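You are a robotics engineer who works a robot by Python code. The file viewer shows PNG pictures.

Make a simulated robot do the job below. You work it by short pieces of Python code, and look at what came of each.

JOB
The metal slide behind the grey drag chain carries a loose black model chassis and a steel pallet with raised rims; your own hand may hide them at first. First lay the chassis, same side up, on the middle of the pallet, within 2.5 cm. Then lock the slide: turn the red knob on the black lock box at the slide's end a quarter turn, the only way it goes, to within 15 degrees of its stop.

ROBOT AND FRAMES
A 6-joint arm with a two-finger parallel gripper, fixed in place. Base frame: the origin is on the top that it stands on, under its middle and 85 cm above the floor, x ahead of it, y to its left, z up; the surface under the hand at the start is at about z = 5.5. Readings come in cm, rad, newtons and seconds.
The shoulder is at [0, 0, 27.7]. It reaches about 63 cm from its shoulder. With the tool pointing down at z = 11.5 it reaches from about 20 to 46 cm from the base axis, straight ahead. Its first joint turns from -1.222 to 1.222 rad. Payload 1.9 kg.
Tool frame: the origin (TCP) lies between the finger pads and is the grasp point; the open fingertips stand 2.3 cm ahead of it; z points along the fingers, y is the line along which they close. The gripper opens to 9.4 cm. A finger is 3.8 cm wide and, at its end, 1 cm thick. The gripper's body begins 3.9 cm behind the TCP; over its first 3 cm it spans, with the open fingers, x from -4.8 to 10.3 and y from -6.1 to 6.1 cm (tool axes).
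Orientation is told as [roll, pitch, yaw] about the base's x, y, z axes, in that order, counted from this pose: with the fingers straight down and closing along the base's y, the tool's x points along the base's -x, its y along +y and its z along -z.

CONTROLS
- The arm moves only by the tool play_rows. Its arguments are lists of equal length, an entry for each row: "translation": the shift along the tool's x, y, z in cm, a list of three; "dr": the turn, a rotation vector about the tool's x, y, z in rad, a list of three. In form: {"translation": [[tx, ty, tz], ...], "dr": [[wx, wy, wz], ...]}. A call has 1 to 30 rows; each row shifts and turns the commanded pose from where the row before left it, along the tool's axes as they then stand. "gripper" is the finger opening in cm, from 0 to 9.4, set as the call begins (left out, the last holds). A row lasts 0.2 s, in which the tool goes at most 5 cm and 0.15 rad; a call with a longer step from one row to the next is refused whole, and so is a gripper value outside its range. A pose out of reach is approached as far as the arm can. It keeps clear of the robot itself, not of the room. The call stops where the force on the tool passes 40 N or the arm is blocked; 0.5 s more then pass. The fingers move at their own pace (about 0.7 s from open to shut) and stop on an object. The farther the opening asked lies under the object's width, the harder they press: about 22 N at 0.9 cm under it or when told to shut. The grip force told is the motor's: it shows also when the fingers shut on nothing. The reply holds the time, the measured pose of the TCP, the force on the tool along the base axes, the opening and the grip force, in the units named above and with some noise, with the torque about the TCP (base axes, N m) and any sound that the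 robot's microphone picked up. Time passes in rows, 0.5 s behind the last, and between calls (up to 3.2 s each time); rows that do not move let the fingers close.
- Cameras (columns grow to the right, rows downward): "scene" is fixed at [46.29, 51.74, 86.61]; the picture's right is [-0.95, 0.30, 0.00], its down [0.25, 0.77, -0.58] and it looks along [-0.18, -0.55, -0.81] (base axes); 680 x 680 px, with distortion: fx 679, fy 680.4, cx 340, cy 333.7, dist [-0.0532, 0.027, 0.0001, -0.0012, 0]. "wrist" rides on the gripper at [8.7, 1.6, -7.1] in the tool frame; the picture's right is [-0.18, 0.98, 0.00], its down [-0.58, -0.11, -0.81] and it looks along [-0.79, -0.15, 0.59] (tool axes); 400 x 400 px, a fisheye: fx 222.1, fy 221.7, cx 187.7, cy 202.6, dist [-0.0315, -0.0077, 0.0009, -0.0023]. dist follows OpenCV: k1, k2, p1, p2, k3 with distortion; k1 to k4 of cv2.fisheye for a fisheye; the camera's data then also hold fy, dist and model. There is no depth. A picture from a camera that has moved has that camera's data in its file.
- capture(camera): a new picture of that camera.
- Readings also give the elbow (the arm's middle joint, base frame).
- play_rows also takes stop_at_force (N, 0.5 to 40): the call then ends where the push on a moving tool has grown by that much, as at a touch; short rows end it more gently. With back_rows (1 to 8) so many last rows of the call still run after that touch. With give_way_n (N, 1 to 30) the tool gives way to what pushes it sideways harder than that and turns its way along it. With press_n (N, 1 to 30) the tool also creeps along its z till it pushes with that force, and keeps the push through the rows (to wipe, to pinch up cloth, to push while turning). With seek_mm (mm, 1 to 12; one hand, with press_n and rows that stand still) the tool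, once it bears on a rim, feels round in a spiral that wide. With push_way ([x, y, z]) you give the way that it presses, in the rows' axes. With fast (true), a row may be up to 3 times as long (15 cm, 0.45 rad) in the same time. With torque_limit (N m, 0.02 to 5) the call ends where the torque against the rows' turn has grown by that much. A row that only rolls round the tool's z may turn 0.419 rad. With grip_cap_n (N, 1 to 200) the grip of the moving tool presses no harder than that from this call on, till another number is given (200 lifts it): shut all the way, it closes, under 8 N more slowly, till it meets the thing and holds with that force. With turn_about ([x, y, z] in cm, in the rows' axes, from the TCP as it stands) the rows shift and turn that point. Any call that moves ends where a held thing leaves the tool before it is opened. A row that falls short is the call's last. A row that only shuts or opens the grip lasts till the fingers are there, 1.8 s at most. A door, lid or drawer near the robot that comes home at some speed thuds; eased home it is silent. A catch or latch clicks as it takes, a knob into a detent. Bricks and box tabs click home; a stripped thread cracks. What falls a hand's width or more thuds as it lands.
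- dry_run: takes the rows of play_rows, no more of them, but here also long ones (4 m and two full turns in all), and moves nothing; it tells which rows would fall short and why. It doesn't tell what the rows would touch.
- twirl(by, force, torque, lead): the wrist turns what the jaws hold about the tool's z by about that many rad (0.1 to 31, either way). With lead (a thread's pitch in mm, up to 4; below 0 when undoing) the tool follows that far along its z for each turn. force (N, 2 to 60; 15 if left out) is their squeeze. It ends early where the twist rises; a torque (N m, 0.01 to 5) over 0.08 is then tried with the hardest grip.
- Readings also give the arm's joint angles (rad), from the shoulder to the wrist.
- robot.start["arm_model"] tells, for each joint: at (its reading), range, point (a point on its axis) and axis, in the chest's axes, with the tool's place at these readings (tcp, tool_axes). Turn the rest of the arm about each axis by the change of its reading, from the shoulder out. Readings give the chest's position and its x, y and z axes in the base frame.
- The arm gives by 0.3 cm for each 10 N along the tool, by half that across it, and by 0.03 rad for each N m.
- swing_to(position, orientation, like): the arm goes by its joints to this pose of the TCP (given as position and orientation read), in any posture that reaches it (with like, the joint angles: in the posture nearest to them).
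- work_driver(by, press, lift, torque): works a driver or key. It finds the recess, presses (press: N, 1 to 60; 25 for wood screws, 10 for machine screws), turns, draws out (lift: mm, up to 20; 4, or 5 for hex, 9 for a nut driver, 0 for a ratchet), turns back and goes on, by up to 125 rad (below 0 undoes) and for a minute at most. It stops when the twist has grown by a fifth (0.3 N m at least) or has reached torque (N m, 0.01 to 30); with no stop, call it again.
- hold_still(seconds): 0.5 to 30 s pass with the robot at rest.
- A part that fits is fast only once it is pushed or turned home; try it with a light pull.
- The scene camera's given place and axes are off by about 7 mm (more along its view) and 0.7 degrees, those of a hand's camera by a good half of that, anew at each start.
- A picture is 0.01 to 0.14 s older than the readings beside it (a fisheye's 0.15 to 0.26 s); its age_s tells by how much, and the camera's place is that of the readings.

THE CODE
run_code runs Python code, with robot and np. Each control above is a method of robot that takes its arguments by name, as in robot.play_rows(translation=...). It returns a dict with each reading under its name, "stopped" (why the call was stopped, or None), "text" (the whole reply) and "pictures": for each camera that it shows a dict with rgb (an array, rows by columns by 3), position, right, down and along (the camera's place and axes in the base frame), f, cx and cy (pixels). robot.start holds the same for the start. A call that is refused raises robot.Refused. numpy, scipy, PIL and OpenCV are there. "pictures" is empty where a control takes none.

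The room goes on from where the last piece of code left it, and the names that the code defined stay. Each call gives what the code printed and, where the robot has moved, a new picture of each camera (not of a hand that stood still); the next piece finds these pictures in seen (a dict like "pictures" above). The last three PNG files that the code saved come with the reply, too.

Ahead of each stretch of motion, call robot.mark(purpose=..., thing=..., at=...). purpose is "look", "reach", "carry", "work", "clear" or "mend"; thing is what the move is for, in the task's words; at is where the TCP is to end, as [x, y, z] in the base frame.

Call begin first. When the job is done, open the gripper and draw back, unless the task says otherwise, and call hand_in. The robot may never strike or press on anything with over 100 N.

Request:
begin()

```text
The code runs in /workdir/runs/start0.
clock: 0.0
position: [33.83, 6.83, 30.52]
orientation: [0.0, 0.001, -0.001]
wrist_force: [0.1, 0.4, -0.6]
moment: [0.02, 0.0, 0.02]
finger_gap: 9.38
grasp_force: 0.0
joint angles: [-0.202, 0.483, 0.0, 1.312, -0.478, 1.606, -0.274]
elbow: [13.83, 2.77, 49.52]
chest position: [0.02, -0.0, 27.67]
chest axes: [[1.0, 0.0, 0.0], [0.0, 1.0, 0.0], [0.0, 0.0, 1.0]]
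at 0 s; pictures: scene, wrist
```

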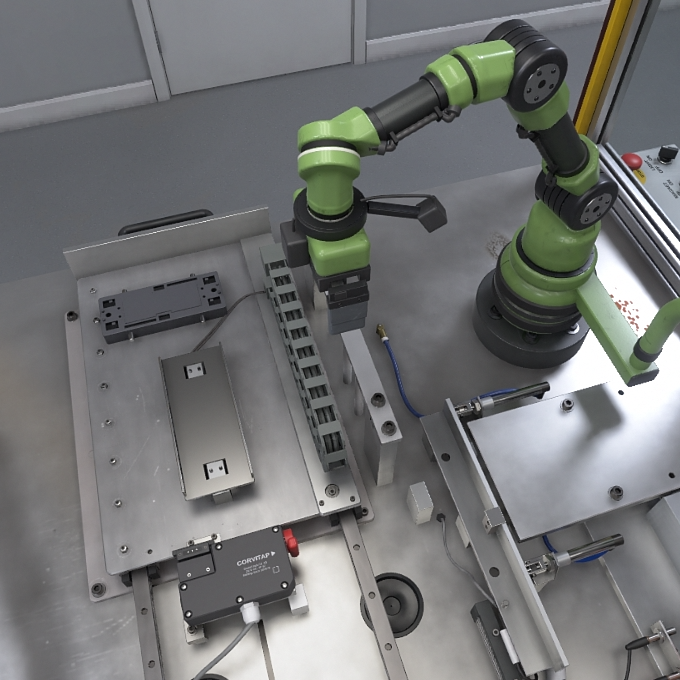

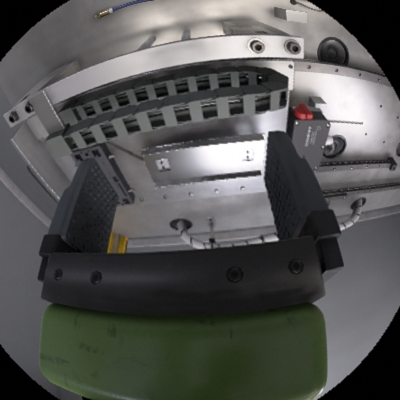

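```python
import numpy as np, cv2
from PIL import Image
s=robot.start
print(s.keys())
for k,v in s.items():
    if k not in('pictures',): print(k, v)
for c,p in s['pictures'].items():
    print(c,{k:v for k,v in p.items() if k!='rgb'})
def crop(p,x0,y0,x1,y1,sc,name):
    im=Image.fromarray(p['rgb']).crop((x0,y0,x1,y1)).resize(((x1-x0)*sc,(y1-y0)*sc),Image.BICUBIC); im.save(name)
P=s['pictures']
crop(P['scene'],70,240,290,380,5,'a.png')
crop(P['scene'],140,330,330,660,3,'b.png')
crop(P['wrist'],40,40,380,260,3,'c.png')
```

```text
dict_keys(['stopped', 'text', 'clock', 'position', 'orientation', 'wrist_force', 'moment', 'finger_gap', 'grasp_force', 'joint angles', 'elbow', 'chest position', 'chest axes', 'pictures', 'arm_model'])
stopped None
text clock: 0.0
position: [33.83, 6.83, 30.52]
orientation: [0.0, 0.001, -0.001]
wrist_force: [0.1, 0.4, -0.6]
moment: [0.02, 0.0, 0.02]
finger_gap: 9.38
grasp_force: 0.0
joint angles: [-0.202, 0.483, 0.0, 1.312, -0.478, 1.606, -0.274]
elbow: [13.83, 2.77, 49.52]
chest position: [0.02, -0.0, 27.67]
chest axes: [[1.0, 0.0, 0.0], [0.0, 1.0, 0.0], [0.0, 0.0, 1.0]]
clock 0.0
position [33.83, 6.83, 30.52]
orientation [0.0, 0.001, -0.001]
wrist_force [0.1, 0.4, -0.6]
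moment [0.02, 0.0, 0.02]
finger_gap 9.38
grasp_force 0.0
joint angles [-0.202, 0.483, 0.0, 1.312, -0.478, 1.606, -0.274]
elbow [13.83, 2.77, 49.52]
chest position [0.02, -0.0, 27.67]
chest axes [[1.0, 0.0, 0.0], [0.0, 1.0, 0.0], [0.0, 0.0, 1.0]]
arm_model {'at': [-0.20211, 0.48415, 0.0, 1.31249, -0.4777, 1.60535, -0.27454], 'range': [[-1.18682, 1.18682], [-1.46608, 2.05949], [0.0, 0.0], [0.03491, 2.56563], [-2.86234, 2.86234], [-2.86234, 2.86234], [-3.00197, 3.00197]], 'point': [[0.0, 0.0, -10.7], [0.0, 0.0, 0.0], [3.52, 0.72, 6.84], [13.86, 2.84, 21.67], [20.57, 4.22, 22.59], [33.71, 6.91, 19.51], [33.72, 6.91, 13.51]], 'axis': [[0.0, 0.0, -1.0], [-0.2008, 0.9796, 0.0], [0.0, 0.0, 0.0], [-0.2008, 0.9796, 0.0], [0.9548, 0.1957, -0.224], [0.2358, 0.8333, -0.5], [0.0003, 0.0001, -1.0]], 'slides': [False, False, False, False, False, False, False], 'tcp': [33.72, 6.91, 2.81], 'tool_axes': [[-1.0, 0.0011, -0.0003], [0.0011, 1.0, 0.0001], [0.0003, 0.0001, -1.0]]}
scene {'position': array([46.29, 51.74, 86.61]), 'right': array([-0.9529,  0.3034,  0.    ]), 'down': array([ 0.2467,  0.7748, -0.5821]), 'along': array([-0.1766, -0.5547, -0.8131]), 'f': 679.0, 'cx': 340.0, 'cy': 333.7, 'fy': 680.4, 'dist': array([-0.0532,  0.027 ,  0.0001, -0.0012,  0.    ]), 'model': 'radial', 'age_s': 0.033}
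wrist {'position': array([24.98,  8.45, 37.6 ]), 'right': array([0.1857, 0.9826, 0.    ]), 'down': array([ 0.5815, -0.1099,  0.8061]), 'along': array([ 0.792 , -0.1497, -0.5918]), 'f': 222.1, 'cx': 187.7, 'cy': 202.6, 'fy': 221.7, 'dist': array([-0.0315, -0.0077,  0.0009, -0.0023]), 'model': 'fisheye', 'age_s': 0.2}
at 0 s; pictures: a.png, b.png, c.png
```

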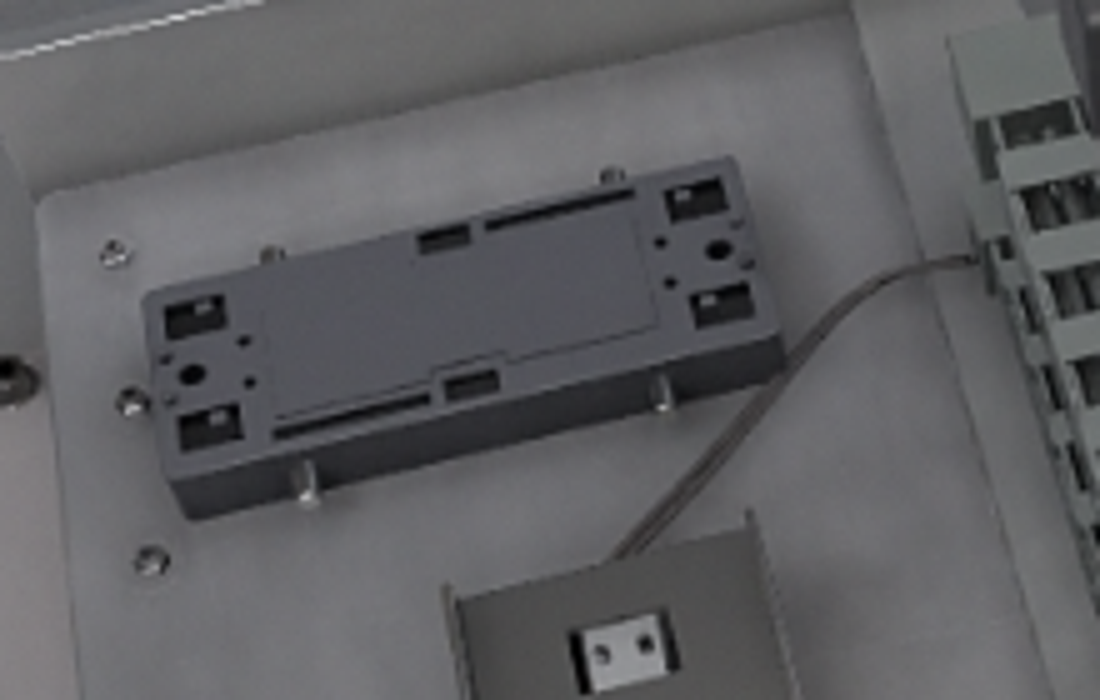

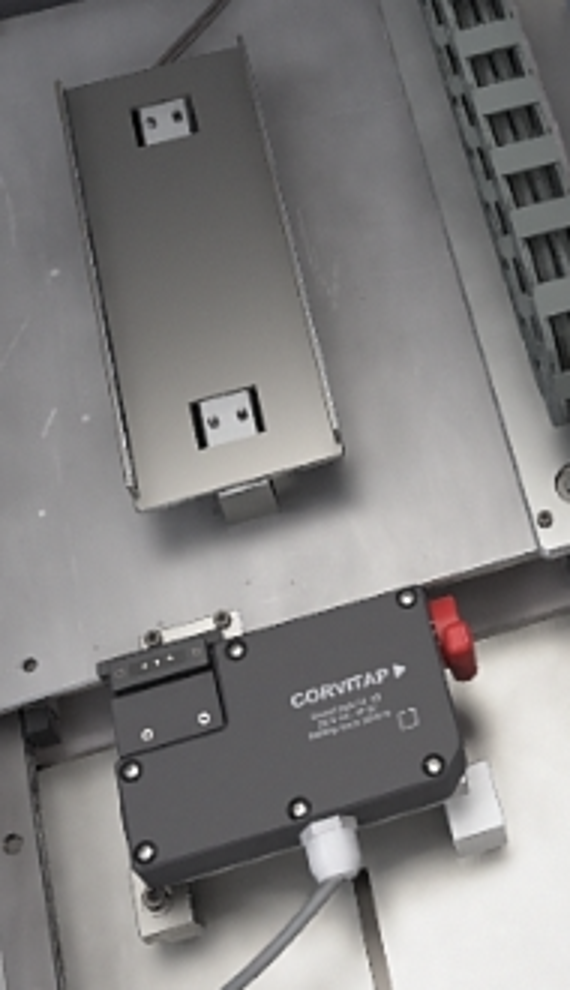

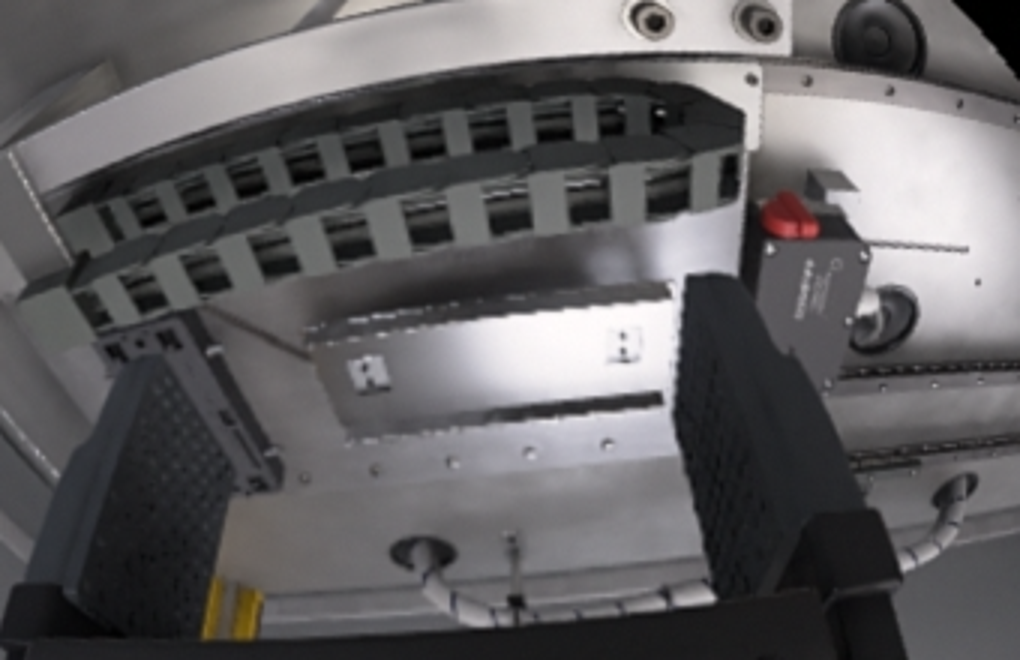

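```python
def Kof(p): return np.array([[p['f'],0,p['cx']],[0,p['fy'],p['cy']],[0,0,1.]])
def Rof(p): return np.array([p['right'],p['down'],p['along']],float)
def ray(p,uv):
    pts=np.array(uv,float).reshape(-1,1,2)
    if p['model']=='fisheye': n=cv2.fisheye.undistortPoints(pts,Kof(p),np.array(p['dist'],float))
    else: n=cv2.undistortPoints(pts,Kof(p),np.array(p['dist'],float))
    n=n.reshape(-1,2); d=np.c_[n,np.ones(len(n))]@Rof(p)
    d/=np.linalg.norm(d,axis=1)[:,None]
    return d[0] if np.ndim(uv)==1 else d
def proj(p,X):
    X=np.array(X,float).reshape(-1,3); c=(X-p['position'])@Rof(p).T
    if p['model']=='fisheye': uv,_=cv2.fisheye.projectPoints(c.reshape(-1,1,3),np.zeros(3),np.zeros(3),Kof(p),np.array(p['dist'],float))
    else: uv,_=cv2.projectPoints(c,np.zeros(3),np.zeros(3),Kof(p),np.array(p['dist'],float))
    return uv.reshape(-1,2)
def onz(p,uv,z):
    d=ray(p,uv); return p['position']+d*(z-p['position'][2])/d[2]
def tri(obs):
    A=np.zeros((3,3));b=np.zeros(3);L=[]
    for p,uv in obs:
        d=ray(p,uv);M=np.eye(3)-np.outer(d,d);A+=M;b+=M@p['position'];L.append((M,p['position']))
    X=np.linalg.solve(A,b)
    return X,[round(float(np.linalg.norm(M@(X-o))),2) for M,o in L]
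np.set_printoptions(precision=2,suppress=True)
S0=P['scene'];W0=P['wrist']
fa=lambda u,v:(70+(u+.5)/5-.5,240+(v+.5)/5-.5)
fb=lambda u,v:(140+(u+.5)/3-.5,330+(v+.5)/3-.5)
fc=lambda u,v:(40+(u+.5)/3-.5,40+(v+.5)/3-.5)
pairs={'palblockA':(fb(165,121),fc(368,374)),'palblockB':(fb(228,418),fc(624,344)),
'boxscrew1':(fb(407,598),fc(771,248)),'boxscrew2':(fb(434,765),fc(864,255)),'boxscrew3':(fb(300,808),fc(849,321)),'boxscrew4':(fb(146,852),fc(828,384)),
'knob':(fb(455,640),fc(790,215)),'barbolt1':((378,399),fc(651,20)),'barbolt2':((388.5,427),fc(759,21)),
'chas_hole':(fa(719,250),fc(141,343)),'chas_sq1':(fa(722,303),fc(170,340)),'chas_sq2':(fa(696,198),fc(115,352)),'pin':(fa(662,400),fc(215,351)),'small':(fb(544,519),fc(751,78))}
for k,(a,b) in pairs.items(): print(k,tri([(S0,a),(W0,b)]))
crop(S0,260,505,330,585,12,'a.png')
crop(W0,275,85,345,165,12,'b.png')
crop(S0,230,200,430,520,3,'c.png')
```

```text
palblockA (array([50.  , -0.68, 10.13]), [0.03, 0.03])
palblockB (array([50.29, 14.  ,  9.9 ]), [0.13, 0.13])
boxscrew1 (array([45.27, 22.9 ,  8.42]), [0.17, 0.17])
boxscrew2 (array([45.93, 29.43,  8.3 ]), [0.17, 0.17])
boxscrew3 (array([51.07, 29.48,  8.42]), [0.15, 0.15])
boxscrew4 (array([56.83, 29.3 ,  8.4 ]), [0.16, 0.16])
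knob (array([43.91, 24.58,  7.  ]), [0.22, 0.22])
barbolt1 (array([29.94, 14.16, 16.49]), [0.35, 0.35])
barbolt2 (array([29.94, 17.99, 16.26]), [0.3, 0.3])
chas_hole (array([ 44.82, -13.64,   9.72]), [0.18, 0.18])
chas_sq1 (array([ 45.12, -11.67,   9.73]), [0.17, 0.17])
chas_sq2 (array([ 45.08, -15.91,   9.57]), [0.2, 0.2])
pin (array([47.48, -9.87,  8.56]), [0.02, 0.02])
small (array([37.5 , 21.33,  5.85]), [1.54, 1.54])
at 0 s; pictures: a.png, b.png, c.png
```

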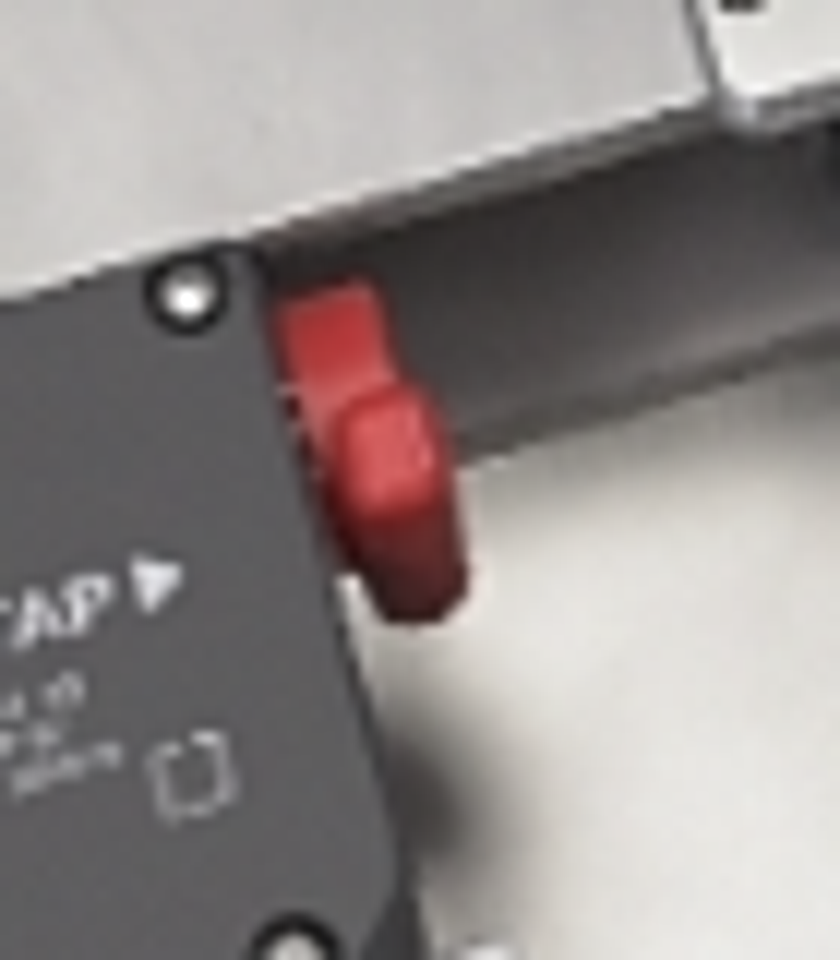

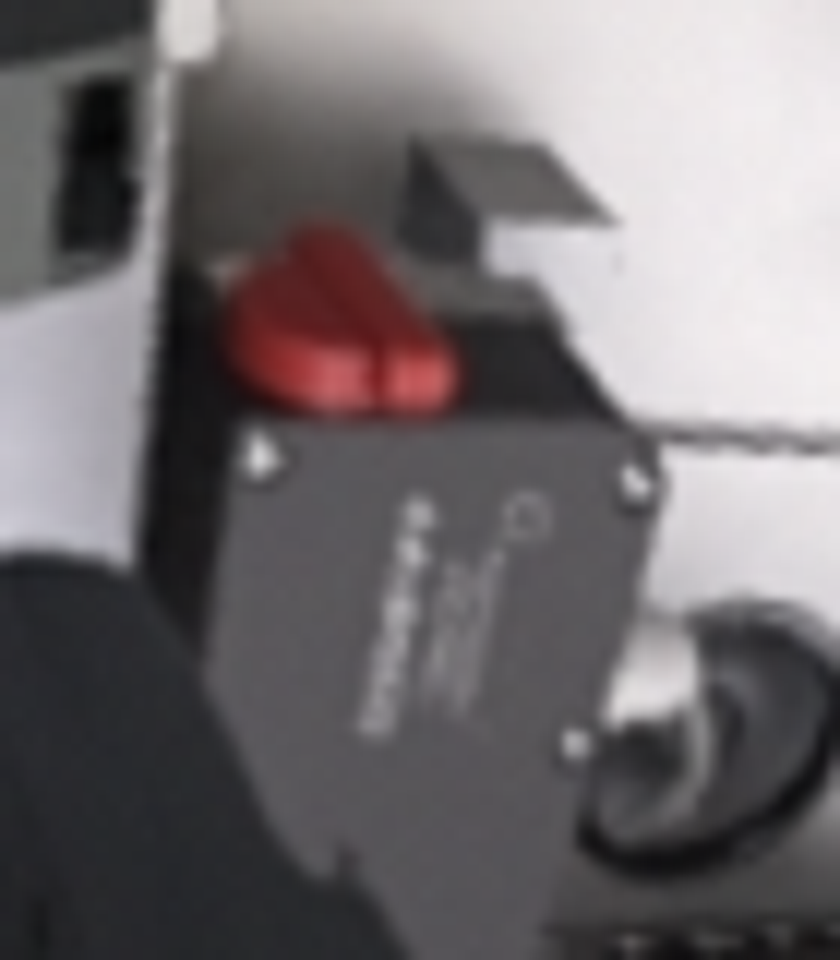

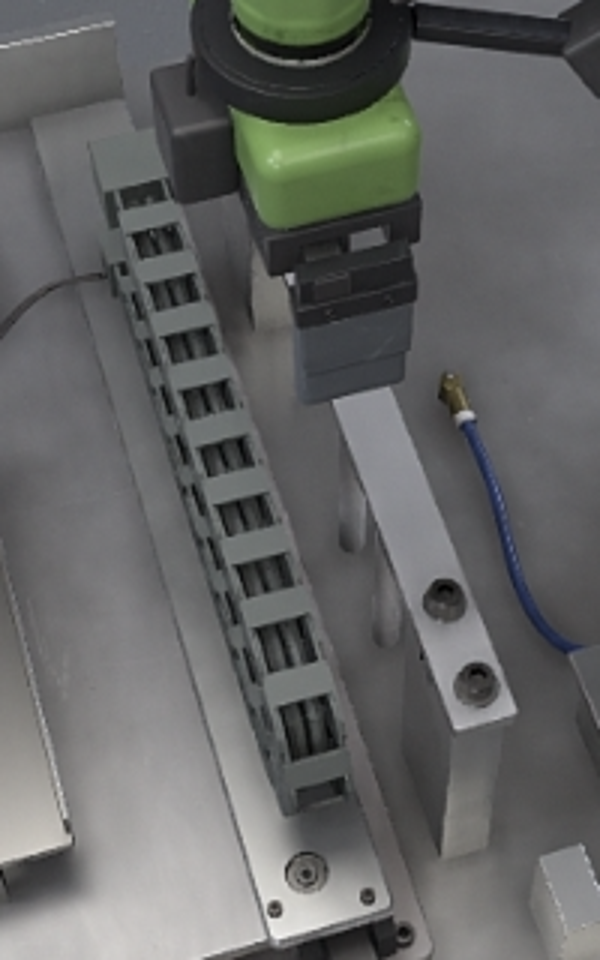

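```python
for n,uv in {'TL':fa(141,292),'TR':fa(735,154),'BR':fa(783,333),'BL':fa(170,482),'holeL':fa(192,374),'holeR':fa(719,250)}.items(): print(n,onz(S0,uv,9.7))
for z in (6.5,7,7.5):
    print(z,'BRb',onz(S0,fa(789,372),z),'BLb',onz(S0,fa(188,521),z))
for n,uv in {'p1':fa(272,254),'p2':fa(612,175),'p3':fa(305,466),'p4':fa(660,378)}.items(): print(n,onz(S0,uv,9.0),onz(S0,uv,9.7))
for n,uv in {'a':fb(66,91),'b':fb(243,46),'c':fb(342,455),'d':fb(139,511)}.items(): print('pal',n,onz(S0,uv,10))
for n,uv in {'a':fb(58,80),'b':fb(240,35),'c':fb(339,428),'d':fb(131,487)}.items(): print('rim',n,onz(S0,uv,11),onz(S0,uv,11.5))
def ortho(p,z,x0,x1,y0,y1,res,name=None,grid=5):
    xs=np.arange(x1,x0,-res);ys=np.arange(y1,y0,-res)
    Y,X=np.meshgrid(ys,xs)
    uv=proj(p,np.c_[X.ravel(),Y.ravel(),np.full(X.size,z)]).astype(np.float32)
    im=cv2.remap(p['rgb'],uv[:,0].reshape(X.shape),uv[:,1].reshape(X.shape),cv2.INTER_CUBIC)
    im=np.ascontiguousarray(im)
    for x in np.arange(np.ceil(x0/grid)*grid,x1,grid):
        for y in np.arange(np.ceil(y0/grid)*grid,y1,grid):
            cv2.drawMarker(im,(int(round((y1-y)/res)),int(round((x1-x)/res))),(255,255,0),cv2.MARKER_CROSS,7)
        cv2.putText(im,'%g'%x,(2,int((x1-x)/res)+4),0,0.45,(0,255,255),1)
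    for y in np.arange(np.ceil(y0/grid)*grid,y1,grid): cv2.putText(im,'%g'%y,(int((y1-y)/res)-8,12),0,0.45,(0,255,255),1)
    if name: Image.fromarray(im).save(name)
    return im
def avg(cam,n=6):
    ps=[robot.capture(camera=cam)['pictures'][cam] for i in range(n)]
    q=dict(ps[-1]); q['rgb']=np.mean([p['rgb'].astype(float) for p in ps],0).round().astype(np.uint8)
    for k in('position','right','down','along'): q[k]=np.mean([p[k] for p in ps],0)
    return q
S0a=avg('scene');W0a=avg('wrist')
ortho(S0a,9.8,15,70,-30,45,0.07,'a.png')
crop(S0a,320,380,680,680,3,'b.png')
crop(S0a,170,440,270,520,10,'c.png')
```

```text
TL [ 61.24 -17.5    9.7 ]
TR [ 43.64 -17.4    9.7 ]
BR [ 43.69 -10.31   9.7 ]
BL [ 61.16 -10.37   9.7 ]
holeL [ 60.15 -14.01   9.7 ]
holeR [ 44.83 -13.89   9.7 ]
6.5 BRb [ 43.72 -11.4    6.5 ] BLb [ 61.43 -11.4    6.5 ]
7 BRb [ 43.73 -11.     7.  ] BLb [ 61.34 -11.     7.  ]
7.5 BRb [ 43.75 -10.61   7.5 ] BLb [ 61.24 -10.61   7.5 ]
p1 [ 57.5 -18.4   9. ] [ 57.4  -17.76   9.7 ]
p2 [ 47.31 -18.34   9.  ] [ 47.3  -17.71   9.7 ]
p3 [ 57.57 -10.33   9.  ] [57.47 -9.77  9.7 ]
p4 [ 47.38 -10.34   9.  ] [47.37 -9.78  9.7 ]
pal a [53.98 -3.68 10.  ]
pal b [45.84 -3.68 10.  ]
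pal c [46.17 17.11 10.  ]
pal d [54.39 17.   10.  ]
rim a [54.13 -3.66 11.  ] [54.08 -3.29 11.5 ]
rim b [45.85 -3.59 11.  ] [45.85 -3.23 11.5 ]
rim c [46.02 16.41 11.  ] [46.02 16.64 11.5 ]
rim d [54.41 16.38 11.  ] [54.35 16.62 11.5 ]
at 0 s; pictures: a.png, b.png, c.png
```

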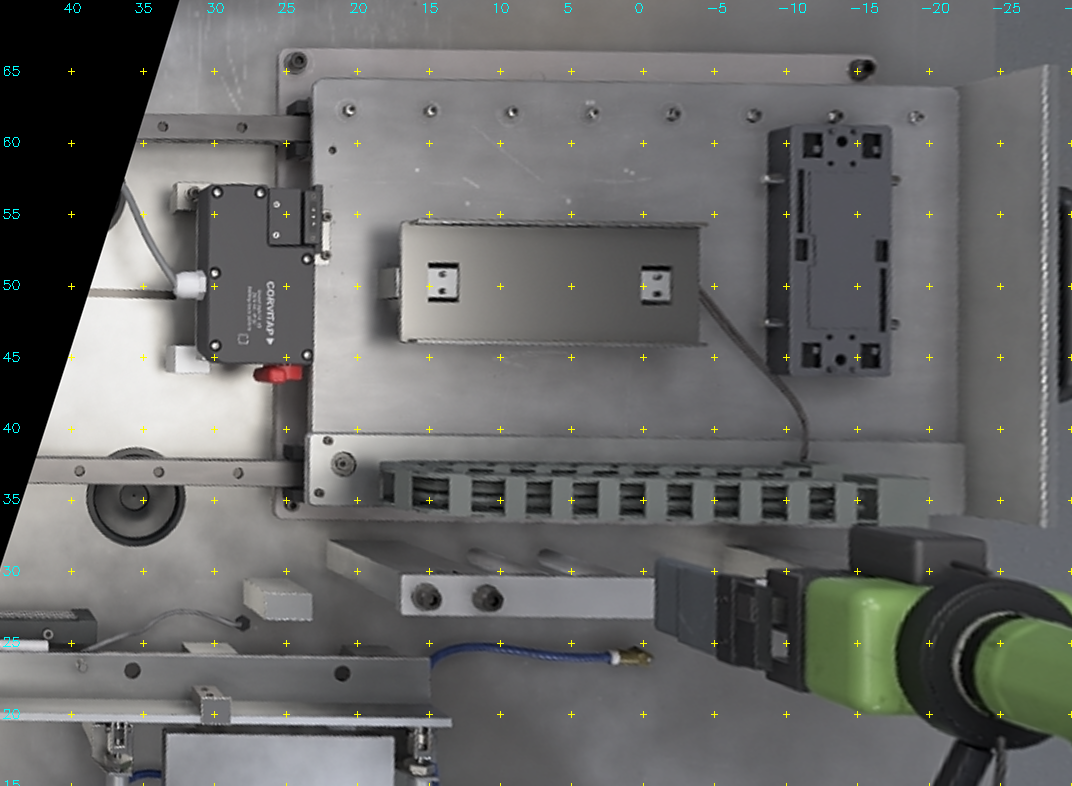

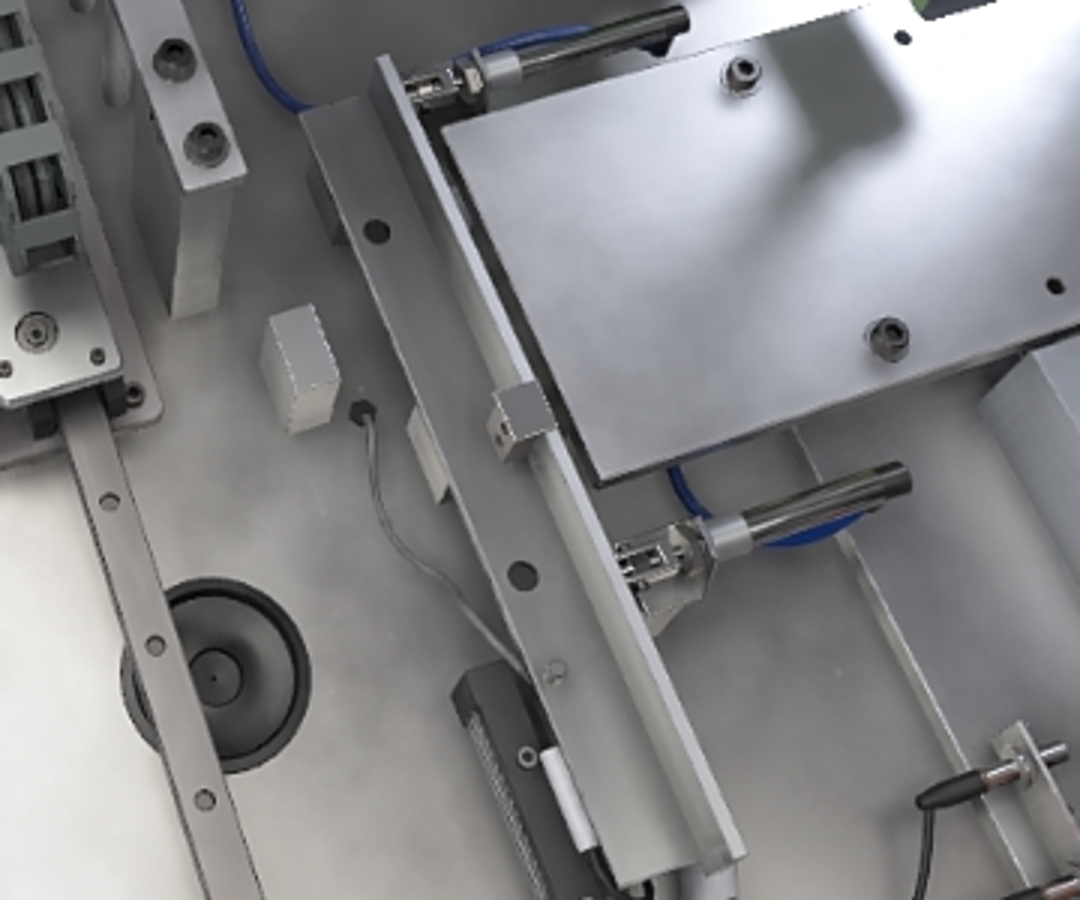

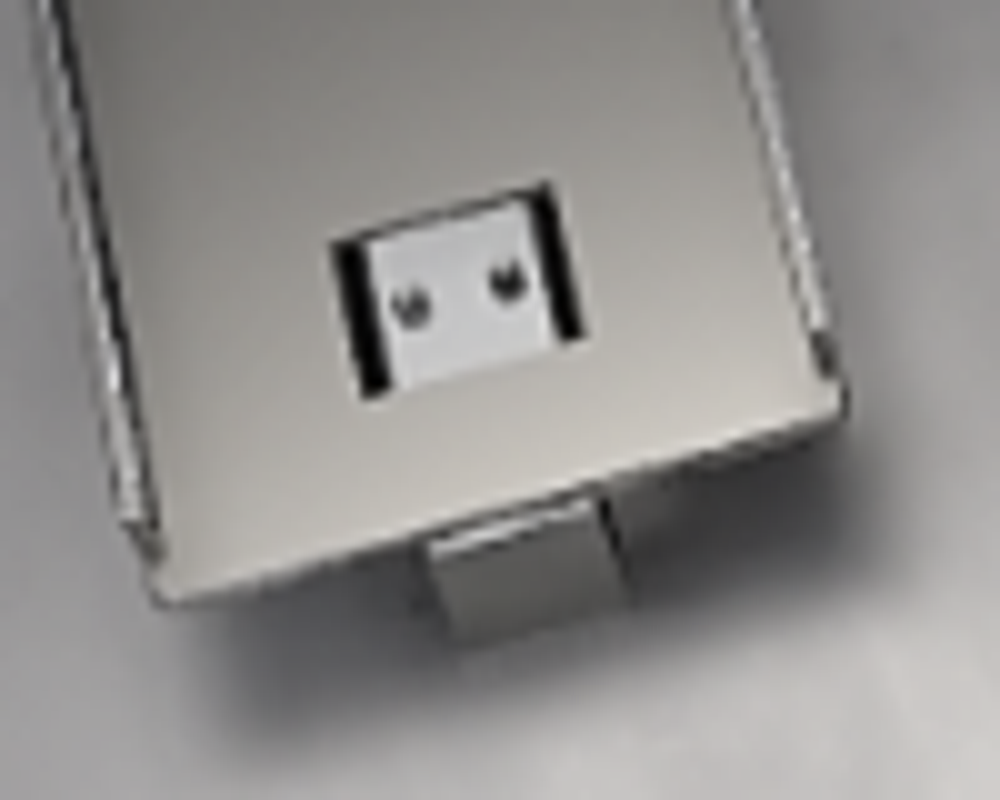

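```python
from scipy.spatial.transform import Rotation as Rot
from scipy.optimize import least_squares
R0=np.diag([-1.,1,-1])
def Rrpy(o): return Rot.from_euler('xyz',o).as_matrix()@R0
def rpy(R): return Rot.from_matrix(R@R0).as_euler('xyz')
def ony(p,uv,y):
    d=ray(p,uv); return p['position']+d*(y-p['position'][1])/d[1]
def onx(p,uv,x):
    d=ray(p,uv); return p['position']+d*(x-p['position'][0])/d[0]
def view(p,x0,y0,x1,y1,sc,name,lines=(),pts=(),gam=1.0):
    a=(255*(p['rgb']/255.)**gam).astype(np.uint8)
    im=np.ascontiguousarray(np.array(Image.fromarray(a).crop((x0,y0,x1,y1)).resize((int((x1-x0)*sc),int((y1-y0)*sc)),Image.BICUBIC)))
    T=lambda uv:((uv-[x0,y0]+.5)*sc-.5)
    for L in lines:
        L=np.array(L,float); Q=np.vstack([np.linspace(L[i],L[i+1],10) for i in range(len(L)-1)])
        cv2.polylines(im,[np.round(T(proj(p,Q))*16).astype(np.int32)],False,(255,255,0),1,cv2.LINE_AA,4)
    for X in pts:
        u=T(proj(p,X))[0]; cv2.drawMarker(im,(int(round(u[0])),int(round(u[1]))),(0,255,255),cv2.MARKER_CROSS,9)
    Image.fromarray(im).save(name)
    return lambda u,v:(x0+(u+.5)/sc-.5,y0+(v+.5)/sc-.5)
def boxl(lo,hi,R=np.eye(3),t=np.zeros(3)):
    c=lambda i,j,k:R@np.array([(lo,hi)[i][0],(lo,hi)[j][1],(lo,hi)[k][2]])+t
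    return [[c(0,0,k),c(1,0,k),c(1,1,k),c(0,1,k),c(0,0,k)] for k in(0,1)]+[[c(i,j,0),c(i,j,1)] for i in(0,1) for j in(0,1)]
p0=np.array(s['position']);Rs=Rrpy(s['orientation'])
L=boxl((-1.9,4.7,-3.9),(1.9,5.7,2.3),Rs,p0)
ga=view(S0a,260,100,470,350,4,'a.png',lines=L,pts=[W0['position'],p0,p0+[0,0,16.7],p0+[0,0,10.7]],gam=0.7)
gb=view(W0a,0,0,400,260,3,'b.png',gam=0.7)
th=np.linspace(0,2*np.pi,40)
gc=view(S0a,440,160,660,380,4,'c.png',lines=[np.c_[8*np.cos(th),8*np.sin(th),0*th]],pts=[[0,0,0],[0,0,27.7]],gam=0.7)
```

```text
at 0 s; pictures: a.png, b.png, c.png
```

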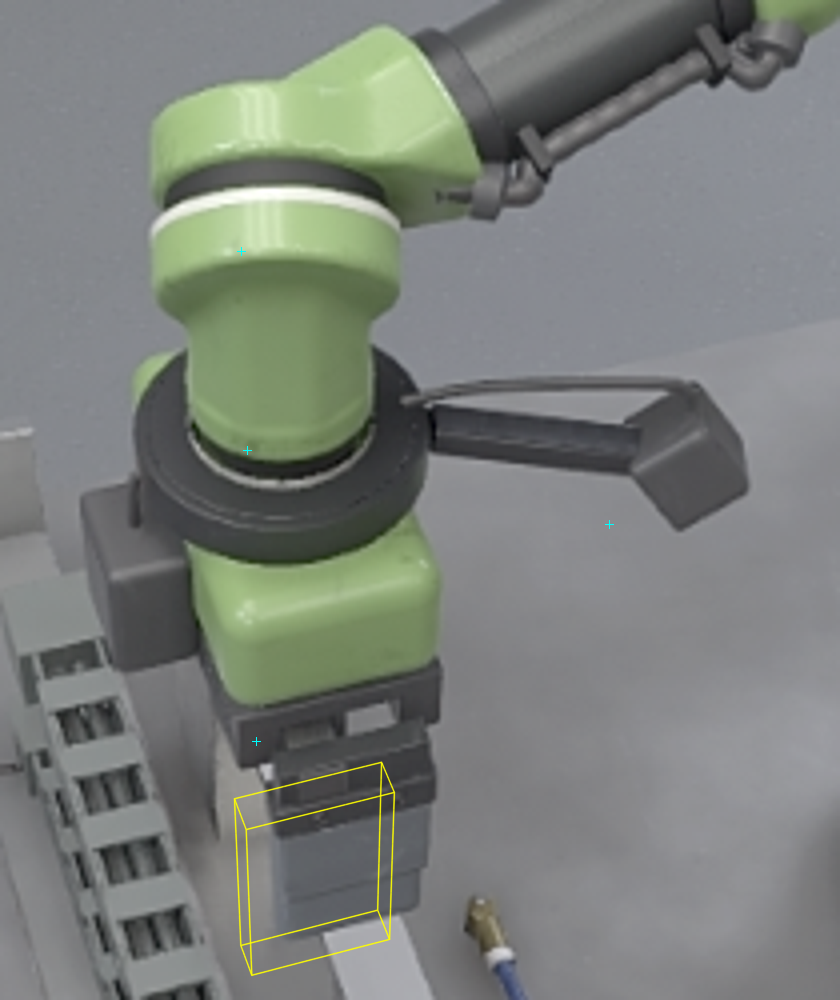

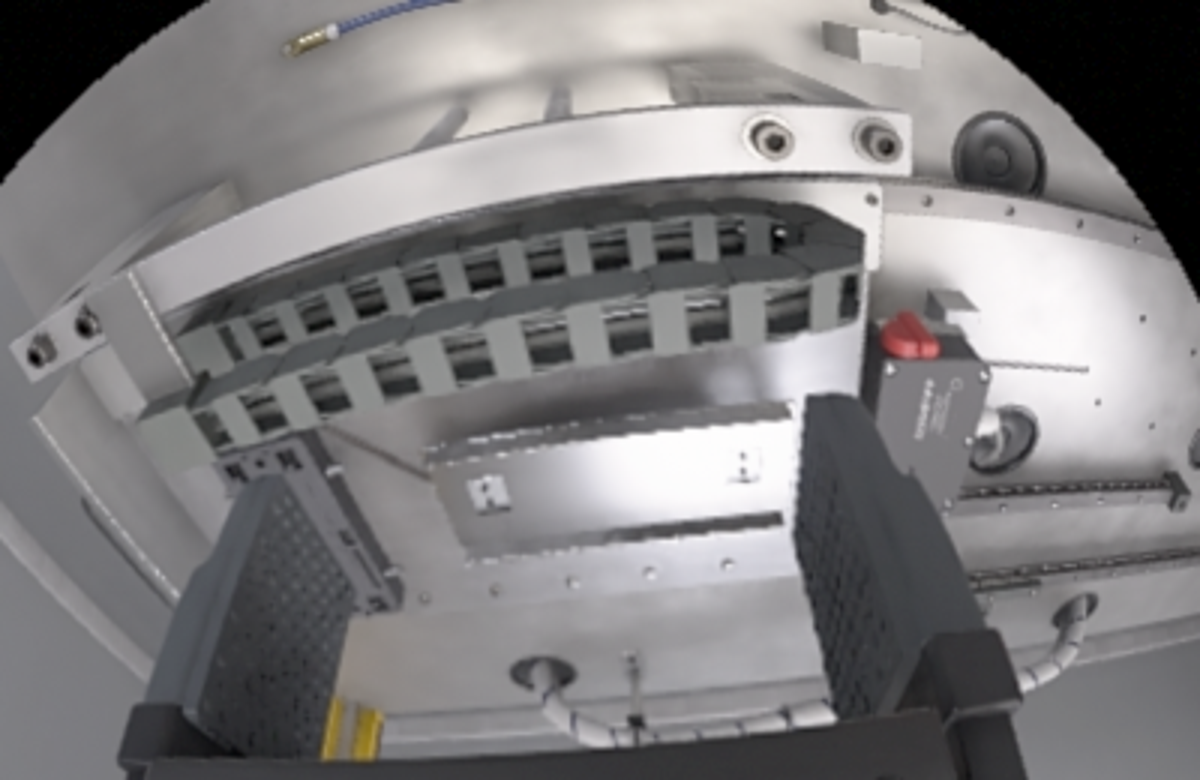

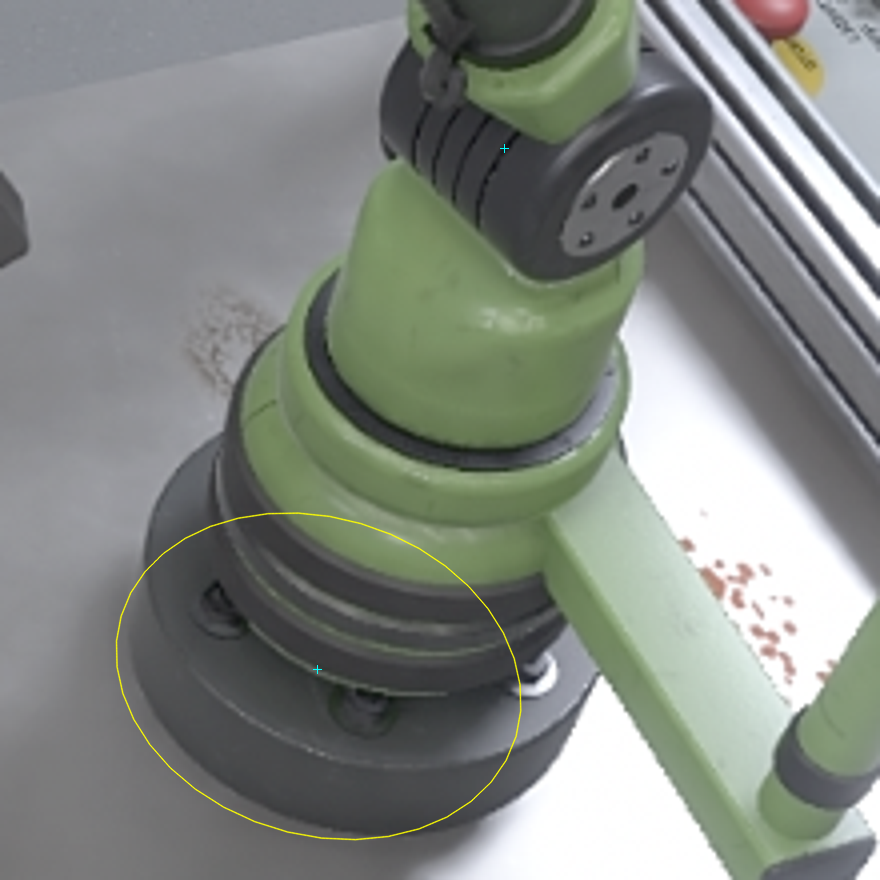

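```python
L=boxl((-1.9,4.69,-3.0),(1.9,5.69,2.3),Rs,p0)+boxl((-1.9,-5.69,-3.0),(1.9,-4.69,2.3),Rs,p0)
ga=view(W0a,30,140,140,290,7,'a.png',lines=L,gam=0.6)
gb=view(W0a,245,115,355,265,7,'b.png',lines=L,gam=0.6)
gc=view(S0a,300,255,385,345,11,'c.png',gam=0.6)
print(Rs.T@(W0a['position']-p0), Rof(W0a)@Rs)
```

```text
[ 8.86  1.61 -7.07] [[-0.18  0.98 -0.  ]
 [-0.58 -0.11 -0.81]
 [-0.79 -0.15  0.59]]
at 0 s; pictures: a.png, b.png, c.png
```

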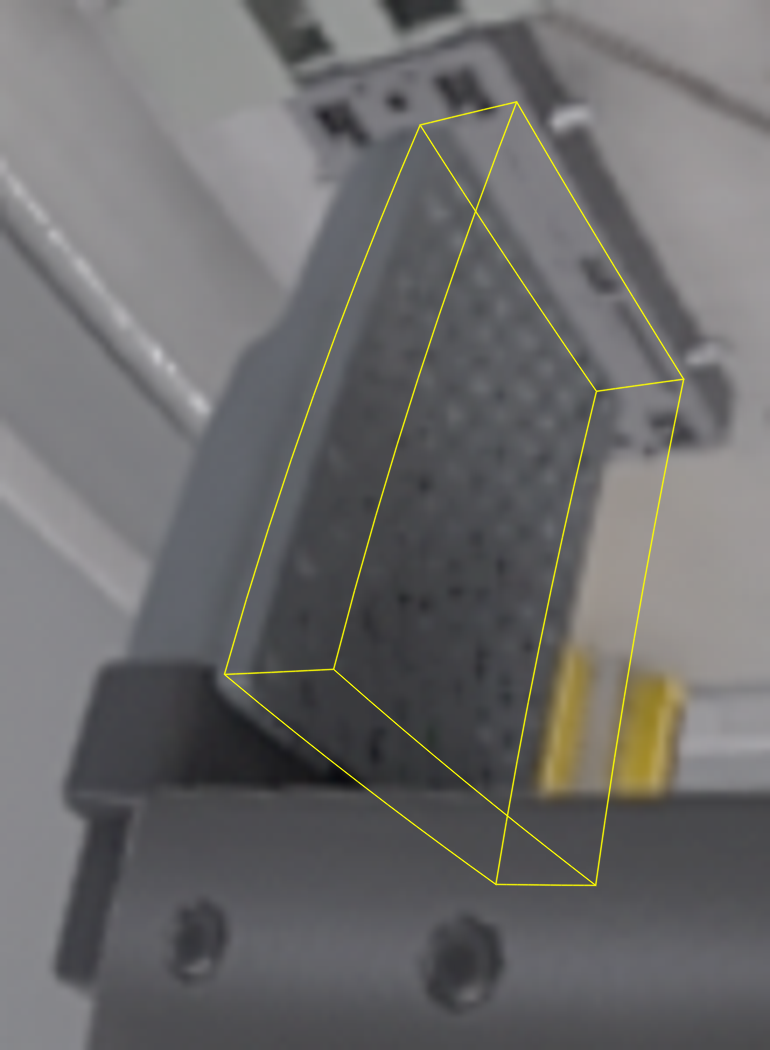

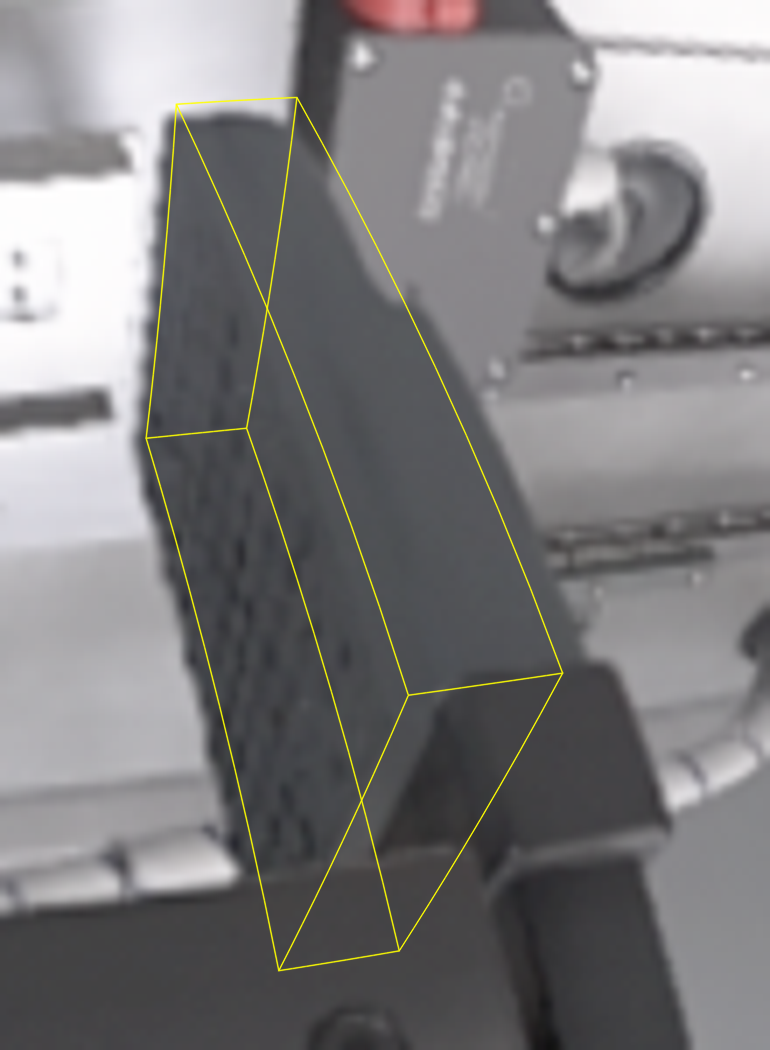

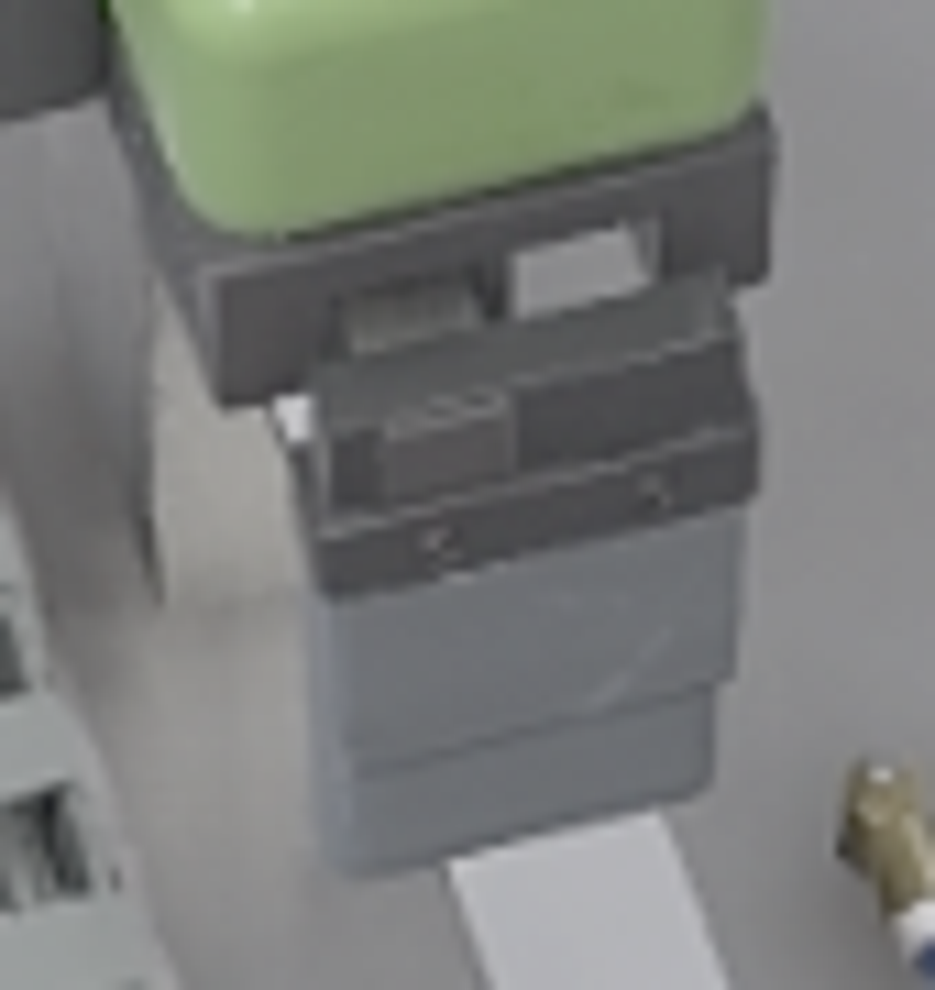

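```python
g3=lambda u,v:((u+.5)/3-.5,(v+.5)/3-.5)
h3=lambda u,v:(230+(u+.5)/3-.5,200+(v+.5)/3-.5)
k3=lambda u,v:(320+(u+.5)/3-.5,380+(v+.5)/3-.5)
pairs2={'chainend+x':(fa(948,38),g3(172,476)),'chainwin1':(h3(309,727),g3(787,310)),'chainwin2':(h3(285,643),g3(708,320)),'chainwin9':(h3(157,240),g3(262,412)),
'small':(h3(368,896),g3(872,199)),'speaker':(k3(215,677),g3(997,157)),'rail1':(k3(109,501),g3(927,201)),'rail2':(k3(155,645),g3(1010,211)),'rail3':(k3(205,799),g3(1080,224)),
'barcorner':(k3(247,173),g3(911,114)),'barcorner2':(k3(186,192),g3(911,175)),'white':(h3(465,417),g3(332,32)),'blocktop':(k3(304,345),g3(888,48)),'cabl':(k3(362,412),g3(880,5))}
for k,(a,b) in pairs2.items(): print(k,tri([(S0,a),(W0a,b)]))
AM=s['arm_model'];q0=np.array(AM['at']);AP=np.array(AM['point']);AX=np.array(AM['axis']);RG=np.array(AM['range']);CH=np.array([0,0,27.7])
IDX=[0,1,3,4,5,6]
def fk(q,full=False):
    R=np.eye(3);t=np.zeros(3);pts={}
    for i in IDX:
        pts[i]=(R@AP[i]+t+CH,R@AX[i])
        Ri=Rot.from_rotvec(AX[i]/np.linalg.norm(AX[i])*(q[i]-q0[i])).as_matrix()
        t=R@(AP[i]-Ri@AP[i])+t;R=R@Ri
    p=R@np.array(AM['tcp'])+t+CH;Rt=R@np.array(AM['tool_axes']).T
    return (p,Rt,pts) if full else (p,Rt)
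def ik(p,R,qi):
    def f(x):
        q=np.zeros(7);q[IDX]=x;a,b=fk(q)
        return np.r_[a-p,20*Rot.from_matrix(b@R.T).as_rotvec()]
    r=least_squares(f,np.clip(np.array(qi)[IDX],RG[IDX,0]+1e-3,RG[IDX,1]-1e-3),bounds=(RG[IDX,0],RG[IDX,1]))
    q=np.zeros(7);q[IDX]=r.x;return q,np.linalg.norm(r.fun)
print(np.linalg.norm(AP[3]),np.linalg.norm(AP[5]-AP[3]))
d2r=np.pi/180
Rx=lambda a:Rot.from_rotvec([a*d2r,0,0]).as_matrix();Ry=lambda a:Rot.from_rotvec([0,a*d2r,0]).as_matrix();Rz=lambda a:Rot.from_rotvec([0,0,a*d2r]).as_matrix()
def rows(p,R,poses):
    T=[];D=[]
    for p2,R2 in poses:
        T.append([float(v) for v in R.T@(np.array(p2)-p)]);D.append([float(v) for v in Rot.from_matrix(R.T@R2).as_rotvec()]);p=np.array(p2,float);R=R2
    return dict(translation=T,dr=D)
cp=np.array(AM['tcp'])+CH;cR=R0.copy()
for x in (45,45.5,46,46.3,46.6,47):
    r=robot.dry_run(**rows(cp,cR,[([x,0,11.5],R0)]));print(x,r['text'])
```

```text
chainend+x (array([ 37.68, -11.07,  18.94]), [0.24, 0.24])
chainwin1 (array([37.08, 15.86, 14.06]), [1.41, 1.41])
chainwin2 (array([36.87, 12.45, 14.99]), [1.31, 1.31])
chainwin9 (array([36.11, -5.14, 18.63]), [0.04, 0.04])
small (array([35.39, 21.57,  7.3 ]), [0.29, 0.29])
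speaker (array([34.06, 33.56,  0.22]), [0.16, 0.16])
rail1 (array([36.45, 26.42,  4.05]), [0.28, 0.28])
rail2 (array([36.52, 32.41,  3.94]), [0.28, 0.28])
rail3 (array([36.55, 38.4 ,  3.95]), [0.24, 0.24])
barcorner (array([28.83, 19.49, 15.75]), [0.34, 0.34])
barcorner2 (array([31.32, 19.51, 15.74]), [0.32, 0.32])
white (array([22.67, -1.91,  4.17]), [0.44, 0.44])
blocktop (array([26.98, 23.27,  5.96]), [0.39, 0.39])
cabl (array([24.5 , 25.25,  1.14]), [0.36, 0.36])
25.87960780228325 20.377757482117605
45 every row is in reach
45.5 every row is in reach
46 every row is in reach
46.3 every row is in reach
46.6 would fall short: row 1 (row 1: the arm is stretched; short by 0.6 cm and 0.0 rad; no clear posture reaches the last pose from here; it does with the tool turned by [0.0, -0.262, 0.0] rad about the base axes)
47 would fall short: row 1 (row 1: the arm is stretched; short by 1.3 cm and 0.0 rad; no clear posture reaches the last pose from here; it does with the tool turned by [0.0, -0.262, 0.0] rad about the base axes)
at 0 s; pictures: scene, wrist
```

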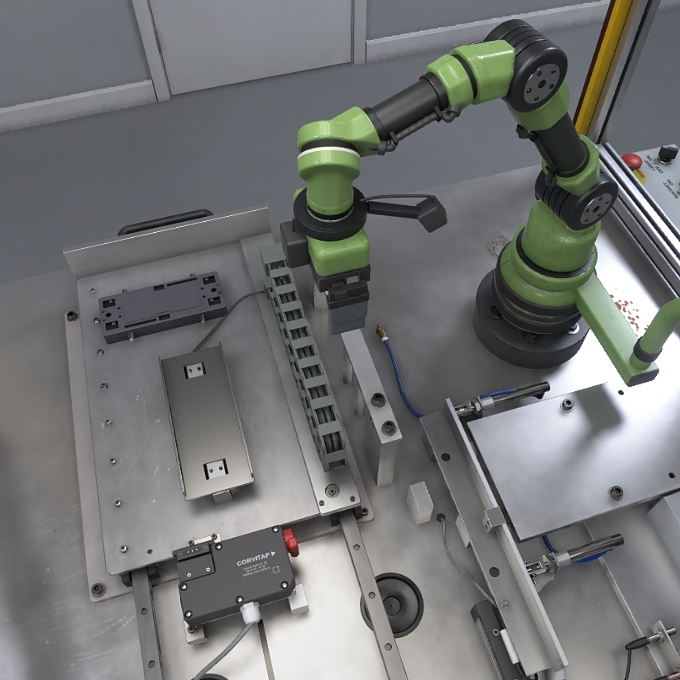

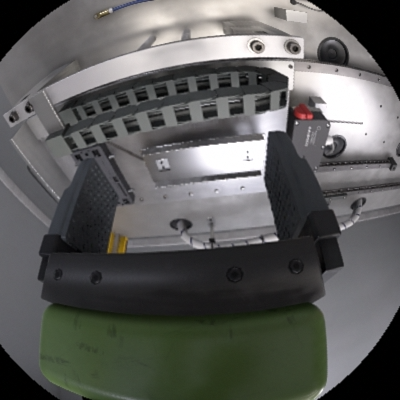

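```python
for a,b in [(h3(309,727),g3(850,297)),(h3(285,643),g3(787,310)),(h3(265,576),g3(708,320)),(h3(226,455),g3(549,341)),(h3(190,345),g3(393,375))]: print(tri([(S0,a),(W0a,b)]))
def ease(n,ramp=0.2):
    t=(np.arange(n)+.5)/n; v=np.minimum(1,np.minimum(t,1-t)/ramp); return np.cumsum(v)/v.sum()
def bez(P,t):
    P=[np.array(p,float) for p in P]
    while len(P)>1: P=[P[i]*(1-t)+P[i+1]*t for i in range(len(P)-1)]
    return P[0]
Rg=Ry(-30)@Rz(-180)@R0
print(Rg)
pre=np.array([50.0,-13.3,18.5])
path=[(bez([cp,[45,-4,29],pre],t),Ry(-30*t)@Rz(-180*t)@R0) for t in ease(26,0.15)]
def chk(path,q,every=3):
    for i,(p,R) in enumerate(path):
        q,e=ik(p,R,q)
        if i%every==0 or i==len(path)-1: print(i,np.array(p),q,round(e,2),'W',round(np.linalg.norm(p-16.7*R[:,2]-CH),2))
    return q
qq=chk(path,q0)
print(robot.dry_run(**rows(cp,cR,path))['text'])
Rp=Ry(-14)@Rz(90)@Rg
print(ik([49.5,6,14],Rp,qq))
```

```text
(array([36.62, 17.37, 15.52]), [0.39, 0.39])
(array([36.49, 14.37, 16.84]), [0.24, 0.24])
(array([36.43, 11.44, 17.24]), [0.26, 0.26])
(array([36.28,  5.87, 17.76]), [0.12, 0.12])
(array([36.22,  0.31, 18.15]), [0.09, 0.09])
[[ 0.87  0.    0.5 ]
 [ 0.   -1.    0.  ]
 [ 0.5   0.   -0.87]]
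0 [33.85  6.78 30.49] [-0.2   0.49  0.    1.31 -0.48  1.6  -0.26] 0.0 W 39.6
3 [35.76  4.9  30.15] [-0.14  0.52  0.    1.26 -0.47  1.56 -0.03] 0.0 W 40.14
6 [38.55  2.01 29.35] [-0.05  0.59  0.    1.19 -0.43  1.47  0.35] 0.0 W 40.9
9 [41.1  -0.82 28.22] [ 0.02  0.66  0.    1.13 -0.38  1.37  0.73] 0.0 W 41.55
12 [43.43 -3.6  26.75] [ 0.09  0.73  0.    1.07 -0.32  1.26  1.12] 0.0 W 42.11
15 [45.52 -6.31 24.96] [ 0.16  0.81  0.    1.02 -0.25  1.15  1.5 ] 0.0 W 42.61
18 [47.39 -8.97 22.83] [ 0.22  0.9   0.    0.96 -0.17  1.03  1.88] 0.0 W 43.09
21 [ 49.02 -11.56  20.37] [ 0.27  1.    0.    0.9  -0.07  0.92  2.24] 0.0 W 43.62
24 [ 49.94 -13.19  18.62] [0.31 1.08 0.   0.85 0.   0.85 2.46] 0.0 W 44.01
25 [ 50.  -13.3  18.5] [0.31 1.08 0.   0.84 0.01 0.85 2.48] 0.0 W 44.04
every row is in reach
(array([0.05, 1.39, 0.  , 0.4 , 0.17, 1.42, 0.87]), np.float64(2.865543549125193e-14))
at 0 s; pictures: scene, wrist
```

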